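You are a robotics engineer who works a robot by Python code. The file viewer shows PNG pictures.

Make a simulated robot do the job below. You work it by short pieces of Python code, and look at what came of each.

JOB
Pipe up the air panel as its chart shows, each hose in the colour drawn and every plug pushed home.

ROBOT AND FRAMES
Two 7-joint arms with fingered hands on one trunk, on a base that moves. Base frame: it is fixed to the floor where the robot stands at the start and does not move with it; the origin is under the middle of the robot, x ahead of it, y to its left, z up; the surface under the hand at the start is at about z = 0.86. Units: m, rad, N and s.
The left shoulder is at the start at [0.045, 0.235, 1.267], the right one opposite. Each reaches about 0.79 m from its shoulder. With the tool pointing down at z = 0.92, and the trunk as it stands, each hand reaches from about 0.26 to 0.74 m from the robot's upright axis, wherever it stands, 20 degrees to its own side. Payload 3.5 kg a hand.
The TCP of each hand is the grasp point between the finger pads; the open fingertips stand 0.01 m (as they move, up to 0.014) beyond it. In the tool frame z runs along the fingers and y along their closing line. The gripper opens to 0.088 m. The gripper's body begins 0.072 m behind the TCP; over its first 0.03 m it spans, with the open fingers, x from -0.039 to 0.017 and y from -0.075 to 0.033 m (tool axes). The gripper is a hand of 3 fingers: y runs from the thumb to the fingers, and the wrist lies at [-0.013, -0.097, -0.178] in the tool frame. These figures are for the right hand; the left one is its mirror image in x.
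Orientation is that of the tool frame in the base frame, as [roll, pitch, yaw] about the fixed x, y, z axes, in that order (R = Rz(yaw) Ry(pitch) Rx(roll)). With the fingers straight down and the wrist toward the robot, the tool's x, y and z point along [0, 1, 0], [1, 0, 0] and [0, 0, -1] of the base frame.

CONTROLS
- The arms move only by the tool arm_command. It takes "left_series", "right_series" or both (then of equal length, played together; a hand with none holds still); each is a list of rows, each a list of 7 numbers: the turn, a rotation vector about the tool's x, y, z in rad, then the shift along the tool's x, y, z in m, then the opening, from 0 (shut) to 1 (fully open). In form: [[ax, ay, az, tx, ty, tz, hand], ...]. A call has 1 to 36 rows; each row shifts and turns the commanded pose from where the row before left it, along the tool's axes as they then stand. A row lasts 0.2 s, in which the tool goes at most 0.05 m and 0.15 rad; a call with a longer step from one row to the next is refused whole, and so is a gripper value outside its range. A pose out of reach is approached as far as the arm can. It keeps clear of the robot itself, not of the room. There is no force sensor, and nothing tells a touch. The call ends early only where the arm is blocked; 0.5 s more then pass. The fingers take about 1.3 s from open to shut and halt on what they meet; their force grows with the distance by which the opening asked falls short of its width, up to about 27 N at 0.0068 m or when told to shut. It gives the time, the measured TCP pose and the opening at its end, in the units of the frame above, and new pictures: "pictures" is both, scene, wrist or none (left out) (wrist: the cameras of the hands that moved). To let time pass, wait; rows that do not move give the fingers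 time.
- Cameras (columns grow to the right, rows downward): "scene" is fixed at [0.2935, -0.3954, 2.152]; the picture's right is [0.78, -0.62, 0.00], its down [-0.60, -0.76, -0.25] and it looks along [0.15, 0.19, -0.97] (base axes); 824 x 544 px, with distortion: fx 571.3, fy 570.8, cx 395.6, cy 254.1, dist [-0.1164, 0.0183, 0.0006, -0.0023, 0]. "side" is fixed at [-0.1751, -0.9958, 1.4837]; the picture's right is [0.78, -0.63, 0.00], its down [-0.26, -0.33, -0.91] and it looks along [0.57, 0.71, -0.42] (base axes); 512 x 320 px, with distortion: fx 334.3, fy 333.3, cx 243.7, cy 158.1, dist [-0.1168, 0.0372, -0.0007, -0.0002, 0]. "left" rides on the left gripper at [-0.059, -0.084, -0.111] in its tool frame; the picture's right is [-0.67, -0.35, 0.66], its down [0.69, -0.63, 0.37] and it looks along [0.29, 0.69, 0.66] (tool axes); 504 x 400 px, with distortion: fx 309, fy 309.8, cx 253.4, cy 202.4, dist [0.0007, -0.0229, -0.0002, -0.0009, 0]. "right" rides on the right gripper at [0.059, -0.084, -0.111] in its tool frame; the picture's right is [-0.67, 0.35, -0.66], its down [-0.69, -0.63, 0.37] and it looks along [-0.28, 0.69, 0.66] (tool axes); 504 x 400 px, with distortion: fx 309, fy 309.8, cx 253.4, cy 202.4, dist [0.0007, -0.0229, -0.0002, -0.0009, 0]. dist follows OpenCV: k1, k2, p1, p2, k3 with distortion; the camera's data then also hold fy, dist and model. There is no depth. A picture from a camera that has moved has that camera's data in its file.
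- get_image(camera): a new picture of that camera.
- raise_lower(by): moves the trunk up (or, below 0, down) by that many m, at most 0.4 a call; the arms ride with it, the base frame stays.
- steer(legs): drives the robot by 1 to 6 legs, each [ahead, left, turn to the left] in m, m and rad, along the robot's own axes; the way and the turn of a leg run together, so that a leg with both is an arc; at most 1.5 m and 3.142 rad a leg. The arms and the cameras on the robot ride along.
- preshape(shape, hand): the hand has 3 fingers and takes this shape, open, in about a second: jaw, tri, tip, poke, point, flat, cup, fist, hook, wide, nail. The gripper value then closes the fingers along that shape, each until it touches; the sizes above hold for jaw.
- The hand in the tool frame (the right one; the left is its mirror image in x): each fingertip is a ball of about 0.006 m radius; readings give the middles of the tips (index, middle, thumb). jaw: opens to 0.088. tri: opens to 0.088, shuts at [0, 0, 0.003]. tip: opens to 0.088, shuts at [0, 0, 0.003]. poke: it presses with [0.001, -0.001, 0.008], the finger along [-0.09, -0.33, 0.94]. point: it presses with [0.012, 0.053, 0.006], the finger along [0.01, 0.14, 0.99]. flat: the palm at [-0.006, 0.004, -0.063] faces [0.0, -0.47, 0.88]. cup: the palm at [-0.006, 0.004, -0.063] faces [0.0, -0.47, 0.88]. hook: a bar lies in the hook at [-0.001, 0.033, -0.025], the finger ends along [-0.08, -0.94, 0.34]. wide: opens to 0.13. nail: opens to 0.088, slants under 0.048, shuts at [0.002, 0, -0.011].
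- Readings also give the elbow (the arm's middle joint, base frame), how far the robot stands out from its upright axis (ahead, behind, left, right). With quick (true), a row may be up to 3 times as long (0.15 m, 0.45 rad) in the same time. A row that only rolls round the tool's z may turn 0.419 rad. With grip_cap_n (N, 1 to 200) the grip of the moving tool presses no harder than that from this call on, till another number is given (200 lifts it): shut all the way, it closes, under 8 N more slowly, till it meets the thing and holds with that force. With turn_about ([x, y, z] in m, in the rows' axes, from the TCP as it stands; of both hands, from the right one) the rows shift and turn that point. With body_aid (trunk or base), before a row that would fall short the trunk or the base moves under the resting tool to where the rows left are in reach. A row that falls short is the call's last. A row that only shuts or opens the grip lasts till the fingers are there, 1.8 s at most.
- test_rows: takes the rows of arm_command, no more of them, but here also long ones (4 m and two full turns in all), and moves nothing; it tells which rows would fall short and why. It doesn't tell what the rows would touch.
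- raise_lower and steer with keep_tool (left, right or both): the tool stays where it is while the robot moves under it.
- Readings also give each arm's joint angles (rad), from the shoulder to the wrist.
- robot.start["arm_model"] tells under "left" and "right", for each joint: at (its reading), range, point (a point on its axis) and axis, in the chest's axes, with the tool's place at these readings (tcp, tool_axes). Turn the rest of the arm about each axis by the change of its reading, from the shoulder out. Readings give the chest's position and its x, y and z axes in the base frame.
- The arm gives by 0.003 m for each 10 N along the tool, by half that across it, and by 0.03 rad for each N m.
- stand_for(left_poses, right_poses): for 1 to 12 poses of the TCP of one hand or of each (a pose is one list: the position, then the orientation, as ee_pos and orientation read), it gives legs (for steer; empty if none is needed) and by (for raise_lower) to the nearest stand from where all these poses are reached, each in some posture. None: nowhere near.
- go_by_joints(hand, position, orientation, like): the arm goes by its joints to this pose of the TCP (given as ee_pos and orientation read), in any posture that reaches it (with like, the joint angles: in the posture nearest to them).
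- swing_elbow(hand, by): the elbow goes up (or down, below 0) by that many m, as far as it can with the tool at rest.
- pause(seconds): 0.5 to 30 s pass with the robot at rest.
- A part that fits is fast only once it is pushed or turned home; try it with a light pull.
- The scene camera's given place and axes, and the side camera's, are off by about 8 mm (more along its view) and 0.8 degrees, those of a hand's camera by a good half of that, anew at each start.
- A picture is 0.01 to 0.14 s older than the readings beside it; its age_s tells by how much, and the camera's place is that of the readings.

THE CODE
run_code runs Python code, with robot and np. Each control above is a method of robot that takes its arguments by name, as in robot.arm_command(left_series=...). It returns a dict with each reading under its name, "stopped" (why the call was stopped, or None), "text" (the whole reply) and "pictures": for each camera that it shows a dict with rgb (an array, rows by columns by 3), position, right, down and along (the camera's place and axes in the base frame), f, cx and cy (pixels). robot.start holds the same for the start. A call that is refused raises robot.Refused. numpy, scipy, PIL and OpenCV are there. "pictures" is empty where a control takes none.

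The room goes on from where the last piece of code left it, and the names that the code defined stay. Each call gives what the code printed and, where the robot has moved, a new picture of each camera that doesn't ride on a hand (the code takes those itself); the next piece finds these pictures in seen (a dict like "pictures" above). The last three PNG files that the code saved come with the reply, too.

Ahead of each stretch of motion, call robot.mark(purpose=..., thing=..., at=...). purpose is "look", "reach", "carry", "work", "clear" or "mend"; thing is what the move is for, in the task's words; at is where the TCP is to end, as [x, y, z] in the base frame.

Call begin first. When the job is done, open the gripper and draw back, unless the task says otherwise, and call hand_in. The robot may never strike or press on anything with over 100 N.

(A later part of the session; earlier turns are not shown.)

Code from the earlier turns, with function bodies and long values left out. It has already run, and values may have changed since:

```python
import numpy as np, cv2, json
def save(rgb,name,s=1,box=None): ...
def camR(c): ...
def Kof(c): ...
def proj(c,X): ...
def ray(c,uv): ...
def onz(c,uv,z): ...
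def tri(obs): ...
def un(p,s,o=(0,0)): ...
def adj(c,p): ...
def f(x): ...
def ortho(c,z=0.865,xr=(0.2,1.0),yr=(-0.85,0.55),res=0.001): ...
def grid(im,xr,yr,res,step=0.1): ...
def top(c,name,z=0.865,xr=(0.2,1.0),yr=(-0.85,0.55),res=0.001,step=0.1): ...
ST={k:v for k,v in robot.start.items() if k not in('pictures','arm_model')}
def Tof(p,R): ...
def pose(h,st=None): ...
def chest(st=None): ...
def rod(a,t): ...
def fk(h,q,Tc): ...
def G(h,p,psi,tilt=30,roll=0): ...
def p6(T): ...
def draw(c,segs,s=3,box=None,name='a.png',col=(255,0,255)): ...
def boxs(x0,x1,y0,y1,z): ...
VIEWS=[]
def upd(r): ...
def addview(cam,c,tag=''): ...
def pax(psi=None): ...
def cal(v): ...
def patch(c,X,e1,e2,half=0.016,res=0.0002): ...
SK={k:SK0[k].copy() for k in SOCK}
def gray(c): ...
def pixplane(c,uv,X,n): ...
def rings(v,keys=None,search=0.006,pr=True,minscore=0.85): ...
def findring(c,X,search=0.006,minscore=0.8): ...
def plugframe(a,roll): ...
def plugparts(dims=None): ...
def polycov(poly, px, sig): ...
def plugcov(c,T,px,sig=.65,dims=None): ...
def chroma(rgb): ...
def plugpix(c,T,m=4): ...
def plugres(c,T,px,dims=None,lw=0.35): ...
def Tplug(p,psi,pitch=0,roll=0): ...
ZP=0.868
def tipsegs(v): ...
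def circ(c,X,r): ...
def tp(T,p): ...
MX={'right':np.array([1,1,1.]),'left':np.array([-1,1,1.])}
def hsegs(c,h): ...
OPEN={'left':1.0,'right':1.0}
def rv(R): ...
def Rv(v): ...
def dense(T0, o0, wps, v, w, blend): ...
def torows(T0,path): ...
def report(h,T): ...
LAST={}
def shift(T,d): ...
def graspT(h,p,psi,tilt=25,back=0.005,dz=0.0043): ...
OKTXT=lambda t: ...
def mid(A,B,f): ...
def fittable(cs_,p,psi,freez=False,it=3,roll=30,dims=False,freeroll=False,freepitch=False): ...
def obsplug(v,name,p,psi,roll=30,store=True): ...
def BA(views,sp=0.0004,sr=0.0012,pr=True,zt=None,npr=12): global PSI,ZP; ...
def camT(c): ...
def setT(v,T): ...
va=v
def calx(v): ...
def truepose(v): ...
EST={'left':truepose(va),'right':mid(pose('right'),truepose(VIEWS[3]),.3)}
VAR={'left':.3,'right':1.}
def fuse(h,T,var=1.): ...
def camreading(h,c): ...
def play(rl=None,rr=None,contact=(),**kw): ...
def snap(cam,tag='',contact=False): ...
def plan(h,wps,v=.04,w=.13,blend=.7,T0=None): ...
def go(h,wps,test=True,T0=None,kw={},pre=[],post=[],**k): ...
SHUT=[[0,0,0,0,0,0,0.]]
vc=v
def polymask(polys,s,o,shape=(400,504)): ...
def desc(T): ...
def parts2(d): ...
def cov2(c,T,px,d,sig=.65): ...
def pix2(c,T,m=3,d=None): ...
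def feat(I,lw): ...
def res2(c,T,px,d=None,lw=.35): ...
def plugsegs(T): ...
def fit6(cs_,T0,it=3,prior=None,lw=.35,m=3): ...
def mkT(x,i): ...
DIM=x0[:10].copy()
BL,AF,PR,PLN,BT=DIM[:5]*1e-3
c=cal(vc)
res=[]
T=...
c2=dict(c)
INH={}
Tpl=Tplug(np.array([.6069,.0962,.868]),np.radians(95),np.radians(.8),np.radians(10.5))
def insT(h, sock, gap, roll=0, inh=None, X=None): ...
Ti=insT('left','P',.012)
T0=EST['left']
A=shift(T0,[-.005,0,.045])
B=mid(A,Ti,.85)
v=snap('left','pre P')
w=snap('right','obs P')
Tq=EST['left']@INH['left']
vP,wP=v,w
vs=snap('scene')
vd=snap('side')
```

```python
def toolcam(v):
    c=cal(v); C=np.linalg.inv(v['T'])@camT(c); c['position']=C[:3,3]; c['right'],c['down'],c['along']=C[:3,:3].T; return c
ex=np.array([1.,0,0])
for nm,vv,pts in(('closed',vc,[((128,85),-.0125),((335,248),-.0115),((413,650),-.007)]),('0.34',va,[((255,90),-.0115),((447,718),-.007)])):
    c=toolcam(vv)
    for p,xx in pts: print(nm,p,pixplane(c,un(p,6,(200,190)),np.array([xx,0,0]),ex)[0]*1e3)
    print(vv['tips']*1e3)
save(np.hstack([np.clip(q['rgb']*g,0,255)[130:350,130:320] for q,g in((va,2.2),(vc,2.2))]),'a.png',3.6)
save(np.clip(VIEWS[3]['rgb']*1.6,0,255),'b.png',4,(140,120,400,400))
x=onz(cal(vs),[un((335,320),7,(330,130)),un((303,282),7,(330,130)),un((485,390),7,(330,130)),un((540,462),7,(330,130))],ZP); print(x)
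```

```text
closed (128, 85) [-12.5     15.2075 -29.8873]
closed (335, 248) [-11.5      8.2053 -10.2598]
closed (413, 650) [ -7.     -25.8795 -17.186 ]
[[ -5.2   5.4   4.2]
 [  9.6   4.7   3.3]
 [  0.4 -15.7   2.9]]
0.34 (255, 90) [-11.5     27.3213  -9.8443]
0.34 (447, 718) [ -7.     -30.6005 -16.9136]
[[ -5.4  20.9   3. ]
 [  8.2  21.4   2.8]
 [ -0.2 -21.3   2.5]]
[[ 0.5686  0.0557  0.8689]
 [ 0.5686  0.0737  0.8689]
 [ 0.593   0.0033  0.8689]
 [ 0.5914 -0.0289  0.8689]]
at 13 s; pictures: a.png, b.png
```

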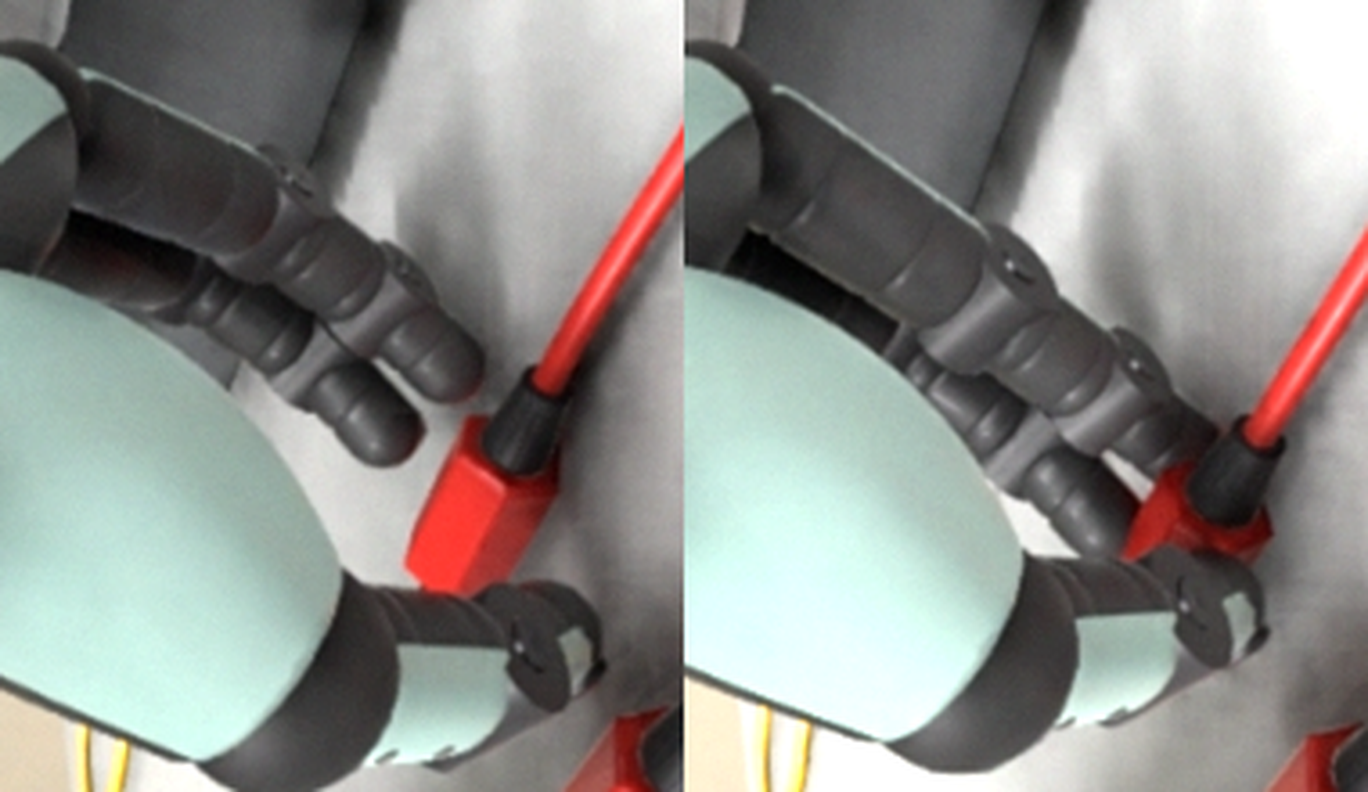

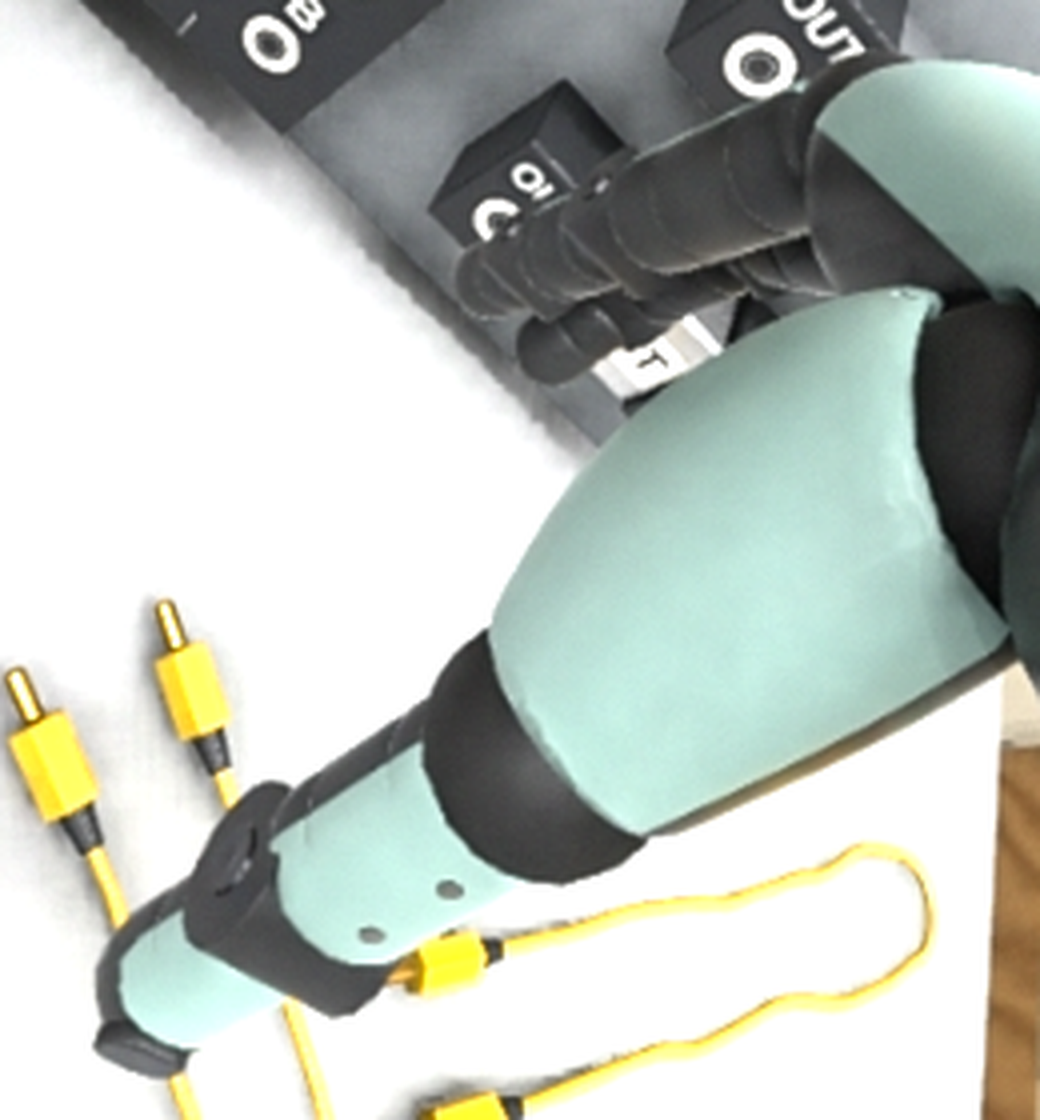

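```python
robot.mark(purpose='mend',thing='red hose plug that slipped out',at=[0.59,0.03,0.91])
r=upd(robot.preshape(shape='nail',hand='left')); OPEN['left']=1.0; print(ST['left_fingertips'],ST['left_opening'])
EST['left']=truepose(vP); VAR['left']=.2
Th=G('left',[.588,.028,.915],90,22)
r=go('left',[(shift(mid(EST['left'],Th,.3),[-.012,0,.01]),.6),(mid(EST['left'],Th,.8),.3),(Th,.3)])
print(ST['left_fingertips'])
v=snap('left','hover nail'); draw(cal(v),tipsegs(v),2,None,'l.png'); save(np.clip(v['rgb']*2.,0,255),'b.png',5,(130,130,350,370))
```

```text
[[-0.0014, 0.0461, 0.0035], [0.0063, -0.005, -0.0382], [0.0012, -0.0474, 0.0023]] 0.0798
left at [0.5878 0.0292 0.9144] err mm [-0.2  1.2 -0.6] mrad [-3.  -0.6  1. ] open 0.0262 
  q [1.866, 0.52, -1.524, 1.499, 1.623, -1.897, 1.906] elbow [0.3941, 0.2426, 1.1451] chest [0.0354, -0.0016, 1.0948]
[[-0.002, 0.0192, -0.0095], [0.0065, -0.0027, -0.0399], [-0.0015, -0.0201, -0.0115]]
at 17 s; pictures: scene, side, l.png, b.png
```

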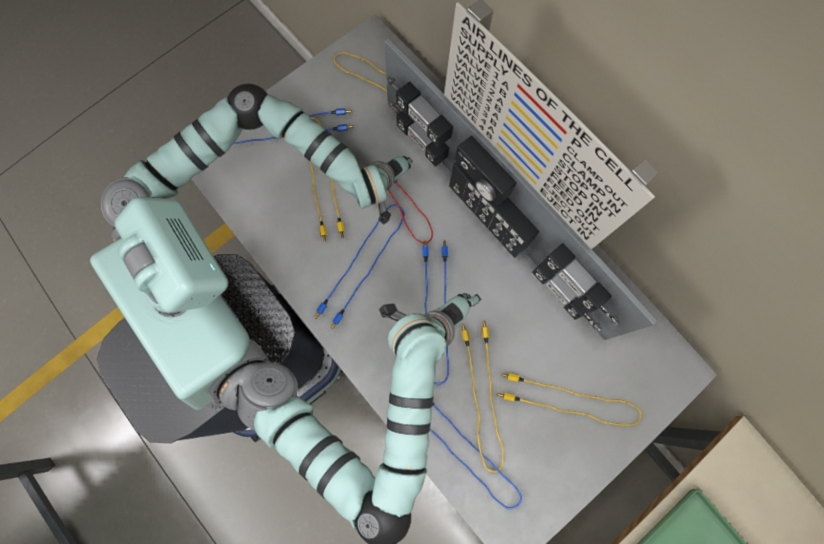

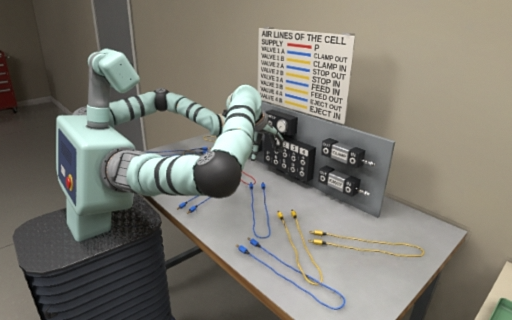

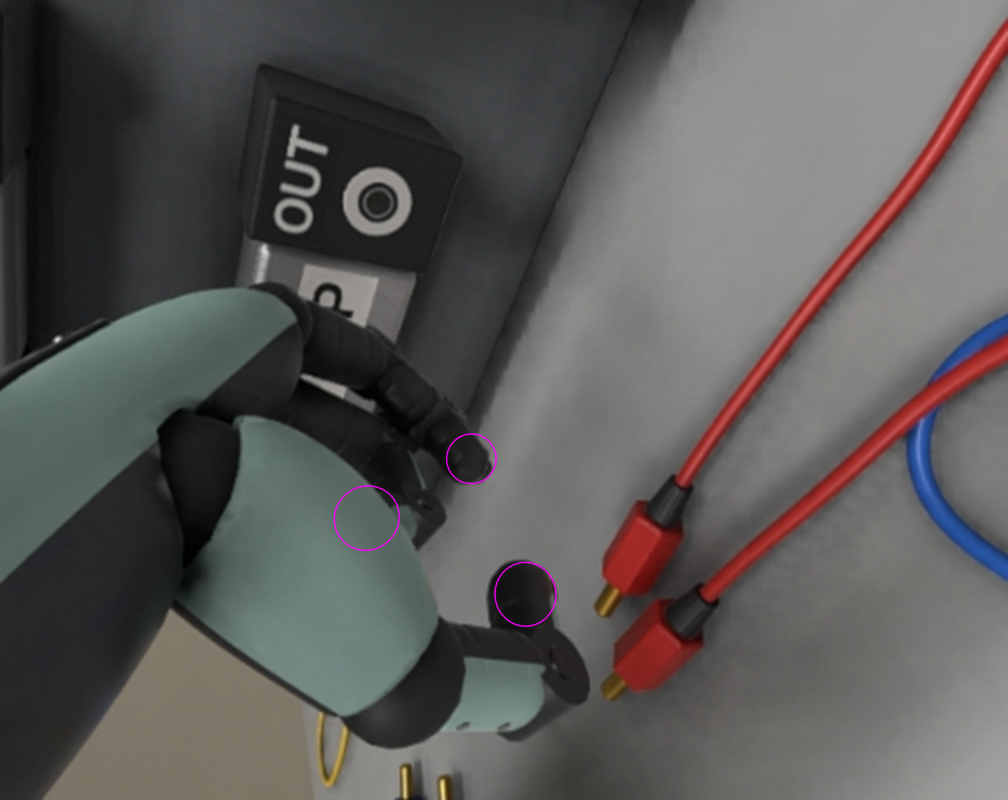

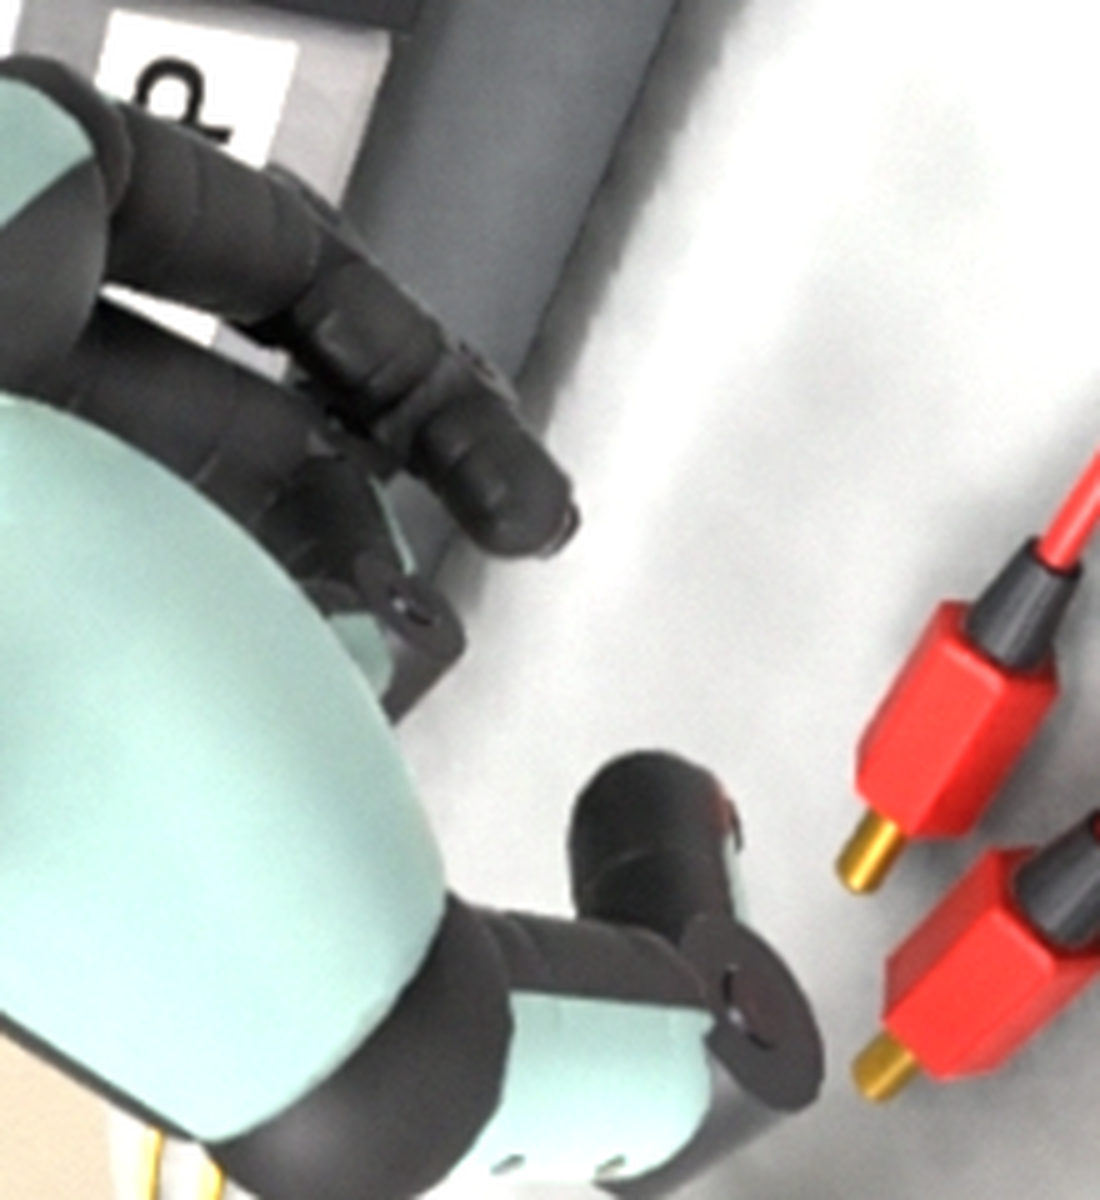

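```python
vh=v
def tableprior(zs=.0004,ps=1.0):
    return lambda T:np.array([(T[2,3]-ZP)/zs*3,np.degrees(T[2,0])/ps*3])
def findplug(c,uv,uv2,roll=30,prior=None,z=None,**k):
    # uv: body centre pixel, uv2: pin tip pixel
    a,b=onz(c,[uv,uv2],ZP if z is None else z); T0=Tplug(a,np.arctan2(b[1]-a[1],b[0]-a[0]),0,np.radians(roll))
    return fit6([c],T0,prior=prior,**k)
rings(vh); c=cal(vh); Ts=[]
for uv,uv2 in(((642,548),(604,608)),((658,645),(611,690))):
    for pr in(None,tableprior()):
        T,e,sd=findplug(c,un(uv,2),un(uv2,2),prior=pr); print(desc(T),'%.2f'%e,sd)
    Ts.append(T)
c=calx(vP)
for uv,uv2 in(((658,198),(665,278)),((782,118),(795,215))):
    T,e,sd=findplug(c,un(uv,2),un(uv2,2)); print('blue',desc(T),'%.2f'%e,sd)
c=calx(VIEWS[3])
for uv,uv2 in(((376,585),(362,543)),((307,623),(289,577))):
    T,e,sd=findplug(c,un(uv,2),un(uv2,2),roll=45,prior=tableprior(.001,5)); print('yel',desc(T),'%.2f'%e,sd)
c=cal(vh); draw(c,plugsegs(Ts[0])+plugsegs(Ts[1]),8,(280,225,380,360),'a.png')
vv=dict(vh); print(pixplane(toolcam(vh),un((735,995),5,(130,130)),np.array([-.008,0,0]),ex),pixplane(toolcam(vh),un((470,352),5,(130,130)),np.array([-.008,0,0]),ex))
```

```text
left SO d(mm) [-0.02  0.85  0.28] sc 0.96 rms 0.073 ro 9.55 ri 5.66 sig 0.59
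c [0.5898 0.0394 0.8691] yaw 94.5 pitch -0.0 roll 34.0 tip [0.5877 0.0667 0.8691] 0.61 [0.28 0.4  0.15 0.58 0.14 0.31]
c [0.5899 0.0395 0.869 ] yaw 94.5 pitch 0.1 roll 33.9 tip [0.5877 0.0668 0.869 ] 0.61 [0.18 0.24 0.09 0.56 0.12 0.25]
c [0.5682 0.0532 0.8693] yaw 86.2 pitch -0.5 roll 33.8 tip [0.57   0.0804 0.8691] 0.58 [0.35 0.3  0.2  0.62 0.16 0.22]
c [0.5682 0.0532 0.8692] yaw 86.2 pitch -0.5 roll 33.8 tip [0.57   0.0805 0.869 ] 0.58 [0.35 0.3  0.2  0.63 0.16 0.22]
blue c [ 0.5737 -0.1877  0.8715] yaw 53.8 pitch 2.0 roll 32.3 tip [ 0.5899 -0.1657  0.8725] 0.86 [0.37 0.58 0.14 0.52 0.17 0.53]
blue c [ 0.5393 -0.1595  0.8726] yaw 53.5 pitch 1.2 roll 28.5 tip [ 0.5555 -0.1375  0.8732] 0.99 [0.16 0.21 0.12 0.51 0.15 0.24]
yel c [ 0.5259 -0.3929  0.8692] yaw 60.7 pitch 7.2 roll 41.8 tip [ 0.5392 -0.3693  0.8726] 0.68 [0.24 0.97 0.3  1.98 0.67 2.09]
yel c [ 0.4865 -0.3709  0.8691] yaw 64.5 pitch 4.0 roll 48.2 tip [ 0.4983 -0.3463  0.8709] 0.64 [0.17 0.7  0.22 1.74 0.56 1.72]
[[-0.008  -0.0394 -0.0225]] [[-0.008   0.0297 -0.0185]]
at 17 s; pictures: a.png
```

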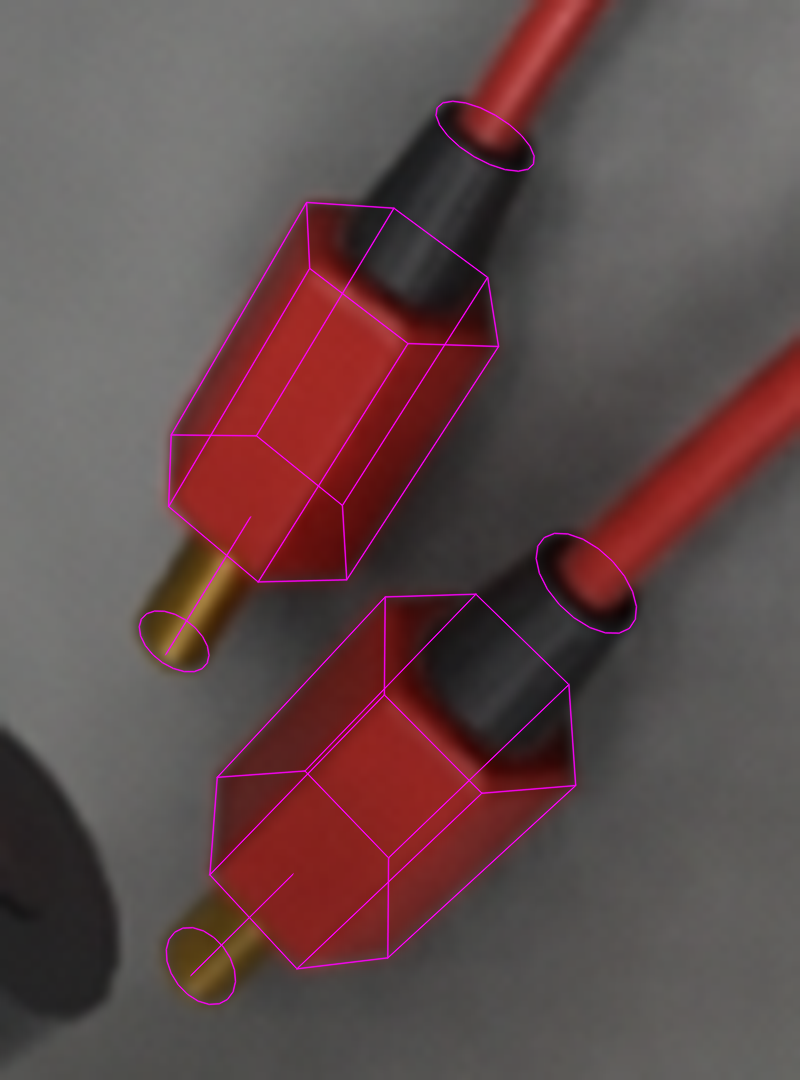

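```python
SG={'left':-1,'right':1}
def graspT(h,T,tilt=20,back=0.003,dz=0.0027,lean=5,side=0.001):
    a=T[:3,0].copy(); a[2]=0; a/=np.linalg.norm(a); p=T[:3,3].copy(); p[2]=ZP+dz
    Tg=G(h,p-back*a,np.degrees(np.arctan2(a[1],a[0])),tilt,SG[h]*lean); y=Tg[:3,1].copy(); y[2]=0
    return shift(Tg,side*y)
def ptips(h,T,Tt=None):
    F=Tof(T[:3,3],plugframe(T[:3,0],0)); return np.round(tp(np.linalg.inv(F)@(EST[h] if Tt is None else Tt),np.array(ST[h+'_fingertips']))*1e3,1).tolist()
r=upd(robot.preshape(shape='jaw',hand='left')); OPEN['left']=1.0
T1=Ts[0]; Tg=graspT('left',T1); a=T1[:3,0]
r=go('left',[(shift(Tg,-.017*a+[0,0,.022]),.26),(shift(Tg,-.019*a+[0,0,.001]),.26,.4),(Tg,.26,.3)],v=.03,blend=.4)
print(ptips('left',T1))
v=snap('left','at r1 b'); rings(v); c=cal(v)
c2=dict(c); c2['rgb']=np.clip(c['rgb']*2.,0,255); draw(c2,plugsegs(T1)+tipsegs(v),6,(200,190,350,350),'a.png')
```

```text
left at [0.5908 0.0365 0.8712] err mm [-0.29 -0.09 -0.43] mrad [ 0.8  5.  -3.4] open 0.0219 
  q [1.799, 0.496, -1.59, 1.511, 1.489, -1.873, 2.068] elbow [0.3971, 0.2438, 1.1192] chest [0.0351, -0.0017, 1.0949]
[[-6.2, -18.6, -1.9], [6.8, -18.0, 4.8], [-2.0, 15.1, -1.0]]
left SO d(mm) [-0.04  1.34 -0.79] sc 0.95 rms 0.101 ro 9.53 ri 5.64 sig 0.60
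at 20 s; pictures: scene, side, a.png
```

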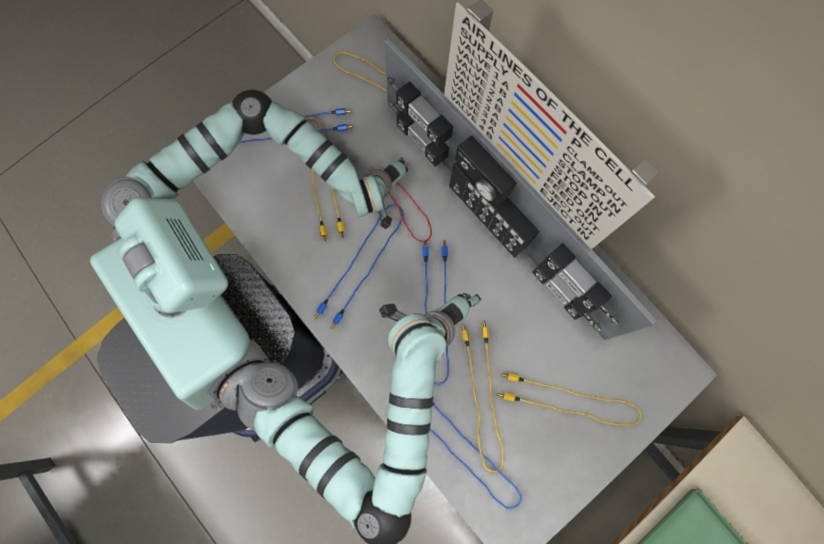

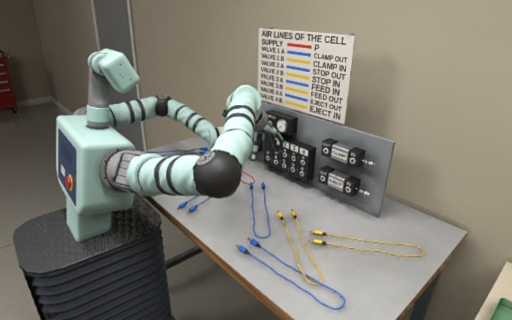

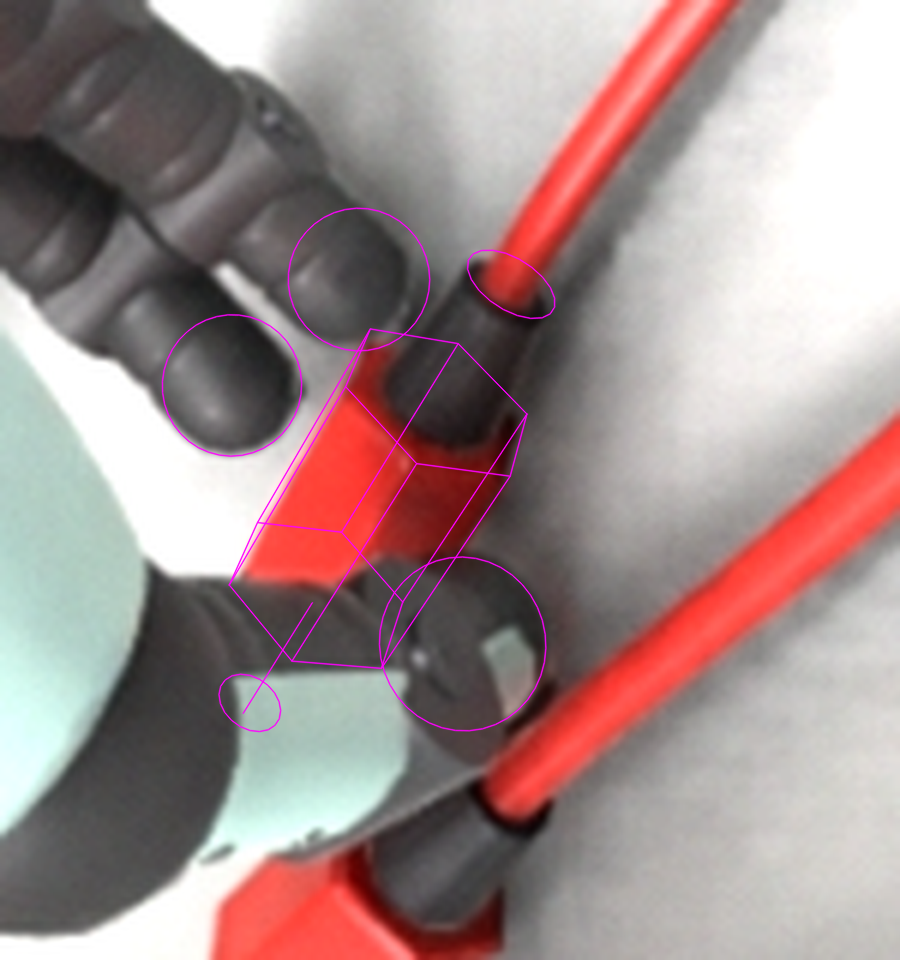

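```python
def thumbmask(c,h):
    # pixels of the hand that may hide the plug: dark or green, on the thumb's side
    return None
r=play(rl=SHUT,grip_cap_n=12); print(ST['left_opening'],ST['left_fingertips'],ST['time'])
v=snap('left','closed b'); c=cal(v); vc2=v
c2=dict(c); c2['rgb']=np.clip(c['rgb']*2.,0,255); draw(c2,plugsegs(T1)+tipsegs(v),6,(200,190,350,350),'a.png'); save(c2['rgb'],'b.png',6,(200,190,350,350))
```

```text
0.0071 [[-0.0052, 0.0105, 0.0046], [0.0094, 0.0098, 0.0033], [0.0014, -0.0112, 0.0026]] 22.2
at 22 s; pictures: scene, side, a.png, b.png
```

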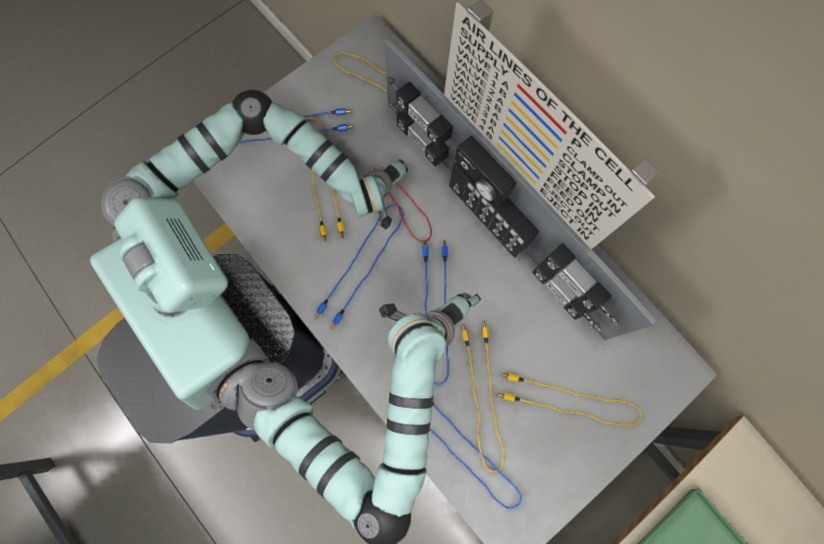

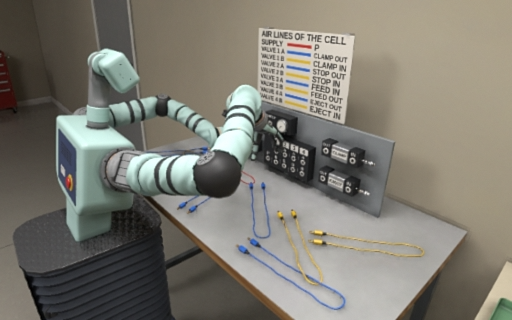

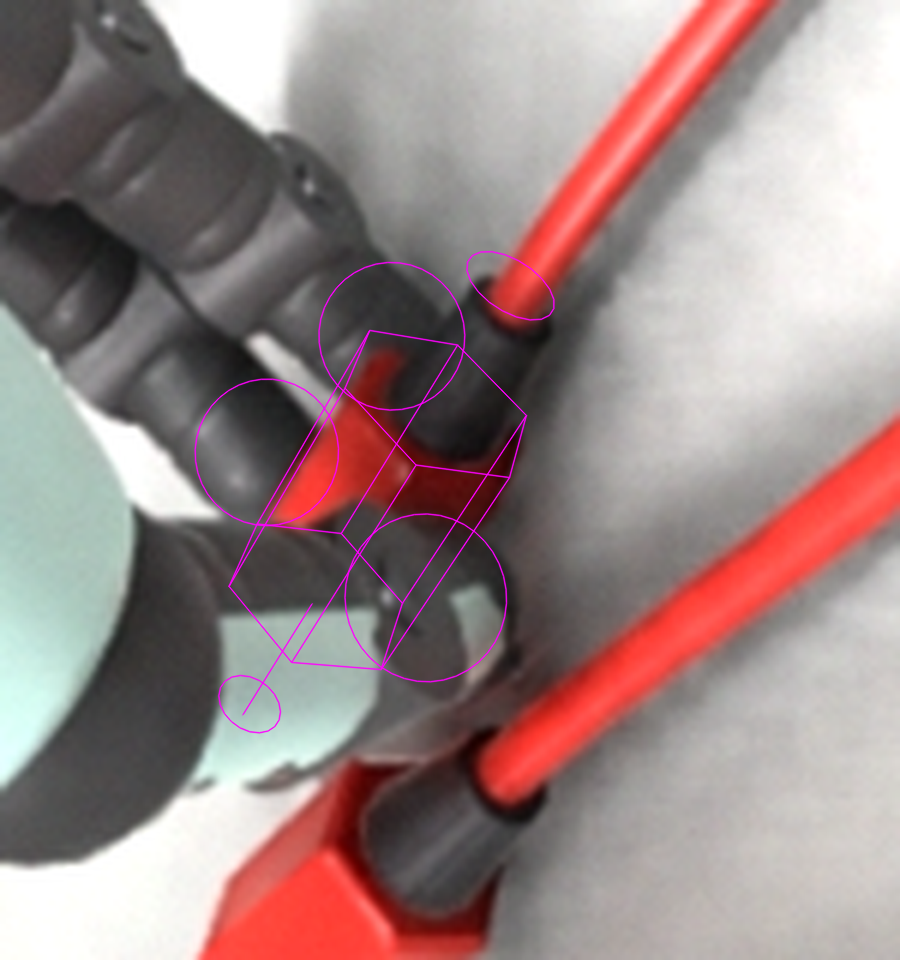

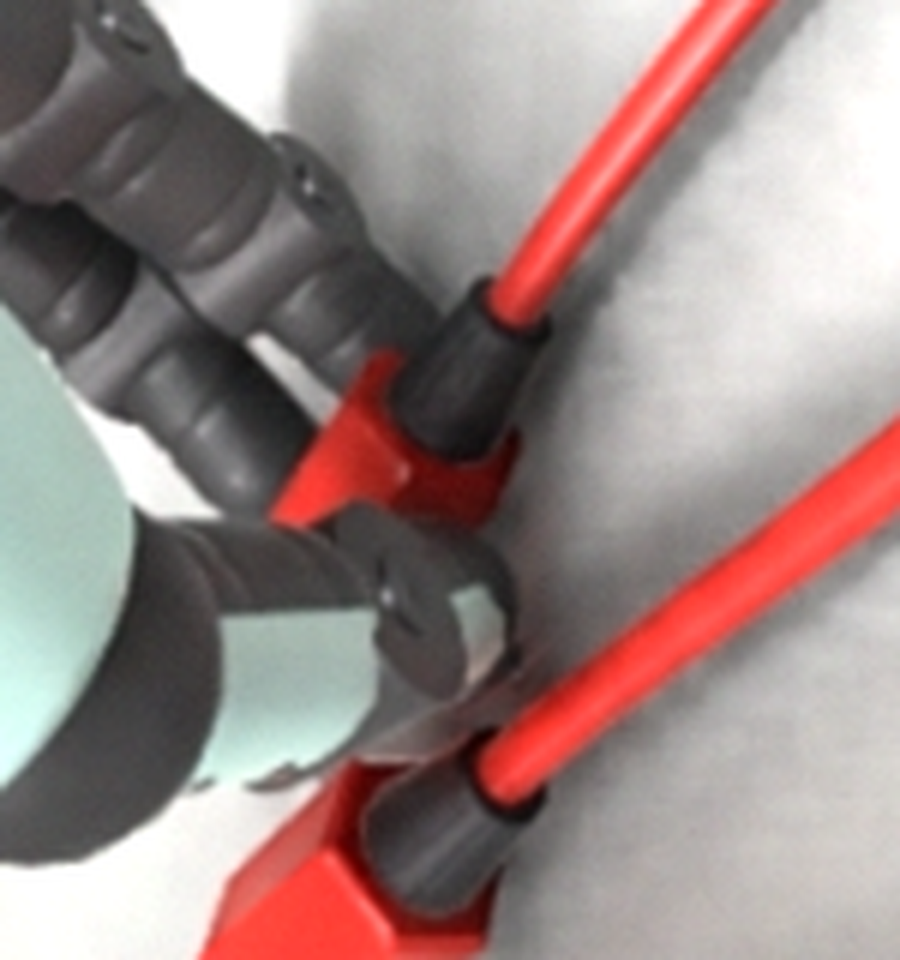

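```python
def res2(c,T,px,d=None,lw=.35):
    C=cov2(c,T,px,DIM if d is None else d); yy,xx=px[:,1].astype(int),px[:,0].astype(int); I=np.asarray(c['rgb'][yy,xx],float)
    bg=np.clip(1-C.sum(0),0,1); z=(px-px.mean(0))/(px.std(0)+1e-6)
    A=np.c_[C.T,bg,bg*z[:,0],bg*z[:,1]]; Y=feat(I,lw); E=1e-3*np.eye(A.shape[1])
    r=(A@np.linalg.solve(A.T@A+E,A.T@Y[:,:2])-Y[:,:2]).ravel()
    k=~c['nolum'][yy,xx] if c.get('nolum') is not None else np.ones(len(px),bool); A=A[k]; y=Y[k,2]
    return np.r_[r,A@np.linalg.solve(A.T@A+E,A.T@y)-y]/4
def capsmask(c,caps,grow=1):
    m=np.zeros(c['rgb'].shape[:2],np.uint8)
    for cap in caps:
        q=np.vstack([proj(c,circ(c,np.array(p),r)) for p,r in cap]); cv2.fillConvexPoly(m,cv2.convexHull(np.round(q).astype(np.int32)),1)
    if grow: m=cv2.dilate(m,cv2.getStructuringElement(2,(2*grow+1,2*grow+1)))
    return m>0
def handmasks(c,h,tips,T=np.eye(4)):
    W=lambda p:tp(T,p); i,m,t=tips; sx=MX[h]
    th=[[(W(t),.0065),(W(t+np.array([0,-.0095,-.019])*sx),.0092)],[(W(t+np.array([0,-.0095,-.019])*sx),.0092),(W(t+np.array([-.001,-.010,-.048])*sx),.0105)]]
    fi=[[(W(p),.0062),(W(p+[0,.004,-.016]),.0078)] for p in(i,m)]
    return capsmask(c,th,1),capsmask(c,fi,2)
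def inhand(v,M0,show='a.png',pri=True,it=3):
    h=v['cam']; c=toolcam(v); c['occ'],c['nolum']=handmasks(c,h,v['tips']); tips=v['tips']
    def prior(M):
        a=M[:3,0]; d=[np.linalg.norm(np.cross(p-M[:3,3],a)) for p in tips]
        return np.array([(d[2]-(d[0]*.64+d[1]*.36))/.0004*2])
    M,e,sd=fit6([c],M0,prior=prior if pri else None,it=it)
    if show:
        c2=dict(c); g=np.clip(c['rgb']*min(2.5,150/np.percentile(c['rgb'][200:340,180:330],70)),0,255); g[c['occ']]*=.7; c2['rgb']=g
        u=proj(c,M[:3,3])[0]; b=(int(u[0])-45,int(u[1])-55,int(u[0])+45,int(u[1])+45); LAST['im']=draw(c2,plugsegs(M),8,b,None)
        if show!=True: save(LAST['im'],show)
    return M,e,sd
def idesc(M,h):
    a=M[:3,0]*MX[h]; return 'c(mm) %s tilt %.1f yaw %.1f tip(mm) %s'%(np.round(M[:3,3]*1e3,1),np.degrees(np.arctan2(a[2],-a[0])),np.degrees(np.arcsin(a[1])),np.round(tp(M,[BL/2+PLN,0,0])*1e3,1))
M0=np.linalg.inv(EST['left'])@T1; print('lying',idesc(M0,'left'))
M1,e,sd=inhand(vc2,M0); print('closed',idesc(M1,'left'),'%.2f'%e,sd,desc(EST['left']@M1),ptips('left',EST['left']@M1))
robot.mark(purpose='carry',thing='red hose plug to port P',at=[0.632,-0.106,0.926])
r=go('left',[(shift(EST['left'],[0,0,.04]),0)],v=.015)
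print(ST['left_fingertips'])
v=snap('left','lifted b'); rings(v); M2,e,sd=inhand(v,M1,'b.png'); print('lifted',idesc(M2,'left'),'%.2f'%e,sd,ptips('left',EST['left']@M2)); save(v['rgb'],'l.png',2)
```

```text
lying c(mm) [ 2.3 -1.2  3.6] tilt 20.0 yaw -0.1 tip(mm) [28.  -1.2 13. ]
closed c(mm) [4.8 0.1 6.3] tilt 18.2 yaw 0.8 tip(mm) [30.8  0.5 14.9] 0.64 [0.42 0.6  0.1  0.78 0.21 0.64] c [0.5911 0.0429 0.8674] yaw 93.7 pitch 1.9 roll 35.7 tip [0.5893 0.0702 0.8683] [[-9.9, -10.6, -0.6], [3.5, -9.2, 5.1], [-4.6, 11.4, 1.5]]
left at [0.5911 0.0373 0.9105] err mm [ 0.03  1.16 -1.15] mrad [-0.1  0.9 -0.5] open 0.0066 
  q [1.862, 0.531, -1.557, 1.538, 1.571, -1.922, 2.056] elbow [0.3951, 0.2495, 1.1406] chest [0.0354, -0.0016, 1.0948]
[[-0.0052, 0.009, 0.0047], [0.0087, 0.0091, 0.0033], [0.0014, -0.0112, 0.0026]]
left SO d(mm) [-0.02  0.88  0.15] sc 0.96 rms 0.072 ro 9.57 ri 5.68 sig 0.58
lifted c(mm) [4.9 1.2 7.7] tilt 23.9 yaw 3.3 tip(mm) [29.8  2.8 18.7] 0.94 [0.55 0.56 0.09 0.84 0.2  0.69] [[-10.0, -8.5, -0.6], [2.2, -7.3, 6.2], [-5.9, 12.3, 2.1]]
at 24 s; pictures: scene, side, a.png, b.png, l.png
```

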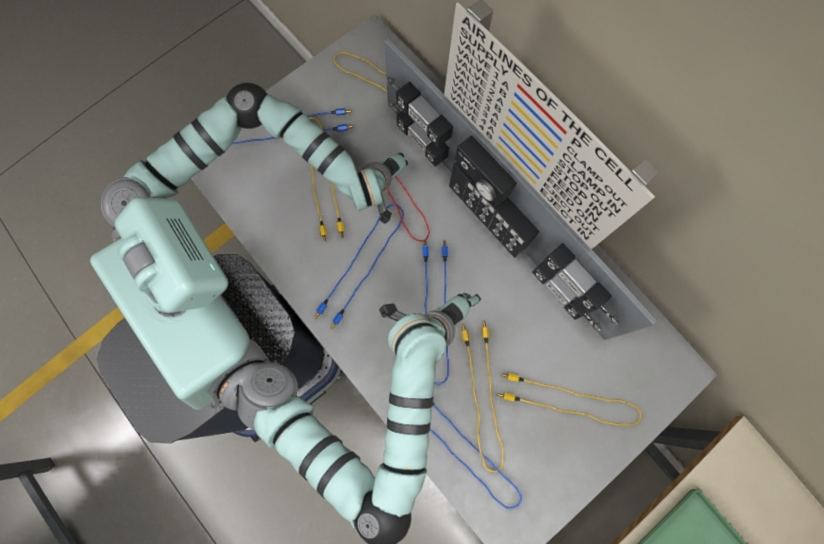

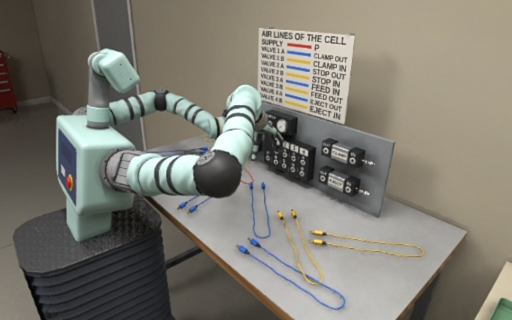

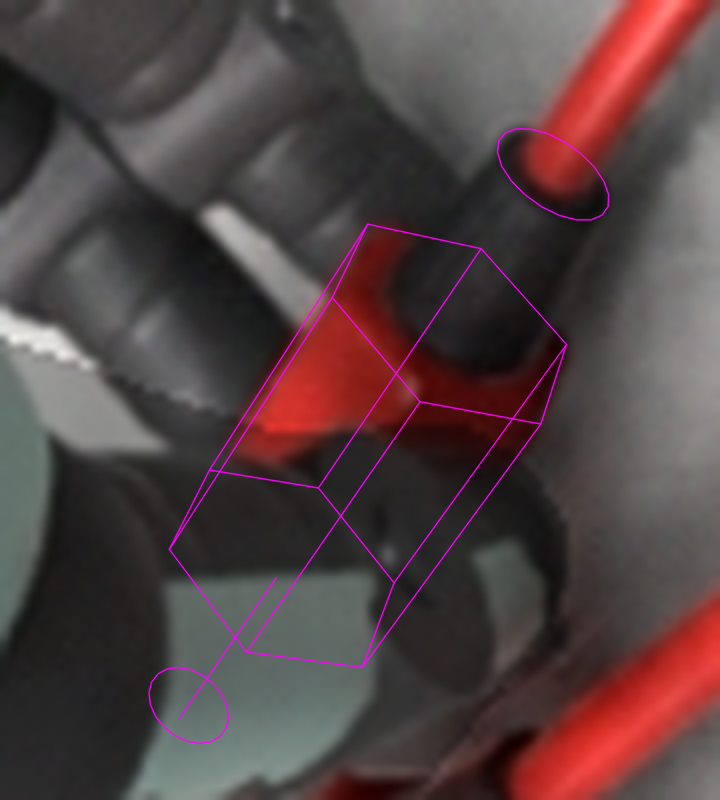

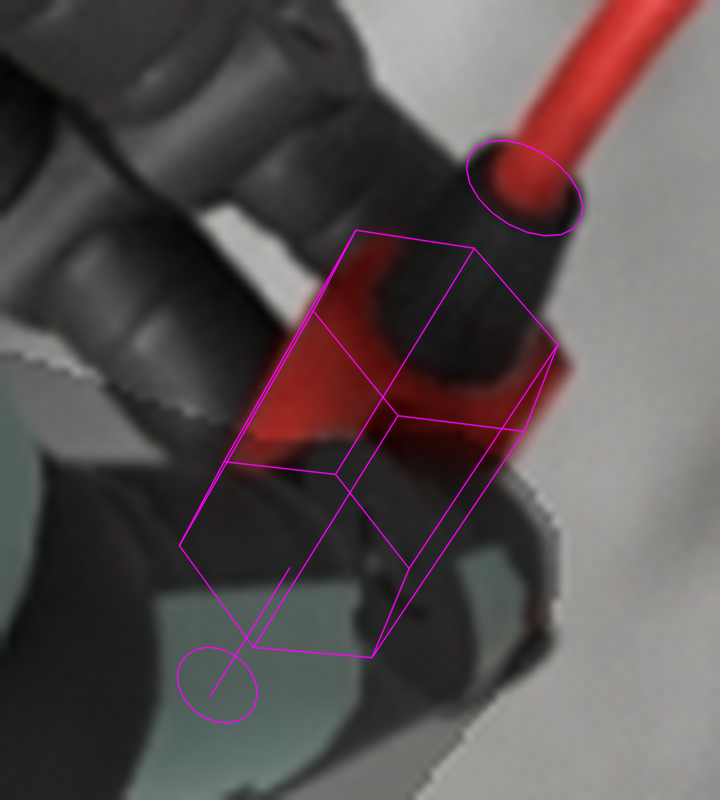

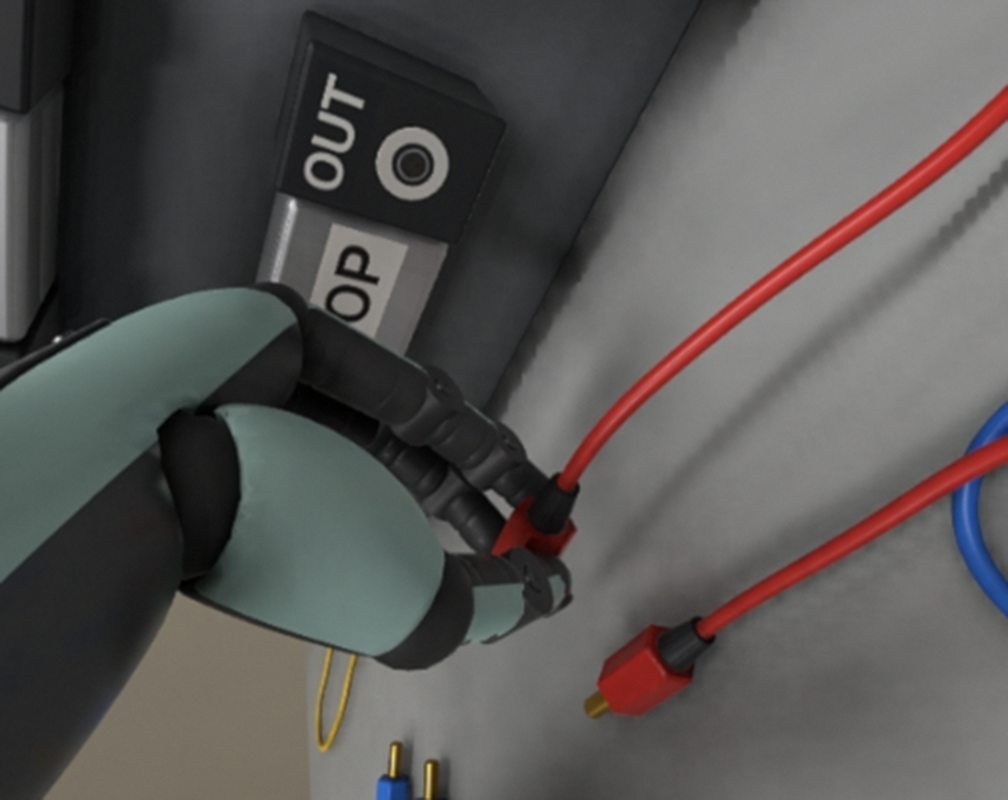

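```python
DD={'left':-.0026,'right':-.0026}
def inhand(v,M0,show='a.png',it=2,rolls=(0,-20,20),wt=6):
    h=v['cam']; c=toolcam(v); c['occ'],c['nolum']=handmasks(c,h,v['tips']); tips=v['tips']
    def prior(M):
        a=M[:3,0]; d=[np.linalg.norm(np.cross(p-M[:3,3],a)) for p in tips]
        x=(d[2]-(d[0]*.64+d[1]*.36)-DD[h])/.0004
        return np.full(wt*wt,x*.5)
    px=pix2(c,M0,5); best=None
    for ro in rolls:
        M,e,sd=fit6([c],M0@Tof([0,0,0],rod(ex,np.radians(ro))),prior=prior,it=it)
        cost=np.sum(np.sqrt(1+res2(c,M,px)**2))
        if best is None or cost<best[0]: best=(cost,M,e,sd)
    _,M,e,sd=best
    if show:
        c2=dict(c); g=np.clip(c['rgb']*min(2.5,150/np.percentile(c['rgb'][200:340,180:330],70)),0,255); g[c['occ']]*=.7; c2['rgb']=g
        u=proj(c,M[:3,3])[0]; b=(int(u[0])-45,int(u[1])-55,int(u[0])+45,int(u[1])+45); LAST['im']=draw(c2,plugsegs(M),7,b,None)
        if show!=True: save(LAST['im'],show)
    return M,e,sd
def rep(nm,v,M,e):
    h=v['cam']; F=Tof(M[:3,3],np.linalg.inv(v['T'][:3,:3])@plugframe(v['T'][:3,:3]@M[:3,0],0))
    print(nm,idesc(M,h),'e %.2f'%e,'tips',np.round(tp(np.linalg.inv(F),v['tips'])*1e3,1).tolist(),desc(v['T']@M).split('tip')[0])
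vl=v; ims=[]
M1,e,sd=inhand(vc2,M0,True); rep('closed',vc2,M1,e); ims.append(LAST['im'])
M2,e,sd=inhand(vl,M1,True); rep('lifted',vl,M2,e); ims.append(LAST['im'])
upd(robot.pause(seconds=2)); print(ST['left_fingertips'])
v=snap('left','lifted b2'); M3,e,sd=inhand(v,M2,True); rep('later',v,M3,e); ims.append(LAST['im']); save(np.hstack(ims[1:]),'a.png')
```

```text
closed c(mm) [ 4.  -1.5  4.2] tilt 17.9 yaw 0.5 tip(mm) [30.  -1.2 12.5] e 0.65 tips [[-8.5, -12.3, -2.2], [5.0, -11.0, 3.4], [-3.0, 9.7, -0.1]] c [0.5894 0.0412 0.869 ] yaw 94.0 pitch 2.2 roll 36.9 
lifted c(mm) [ 3.1 -1.6  4.6] tilt 25.4 yaw 2.7 tip(mm) [27.8 -0.3 16.4] e 0.78 tips [[-7.0, -11.2, -2.6], [5.0, -10.1, 4.5], [-2.9, 9.5, 0.2]] c [0.5894 0.0406 0.9079] yaw 91.2 pitch -5.1 roll 48.5 
[[-0.0052, 0.009, 0.0047], [0.0087, 0.0091, 0.0033], [-0.0002, -0.0123, 0.0041]]
later c(mm) [ 2.6 -2.2  4.2] tilt 24.5 yaw 0.7 tip(mm) [27.5 -1.9 15.5] e 0.87 tips [[-6.8, -11.5, -2.7], [5.3, -10.9, 4.3], [-2.7, 10.0, -2.0]] c [0.5887 0.0399 0.908 ] yaw 93.3 pitch -4.3 roll 46.9
at 26 s; pictures: scene, side, a.png
```

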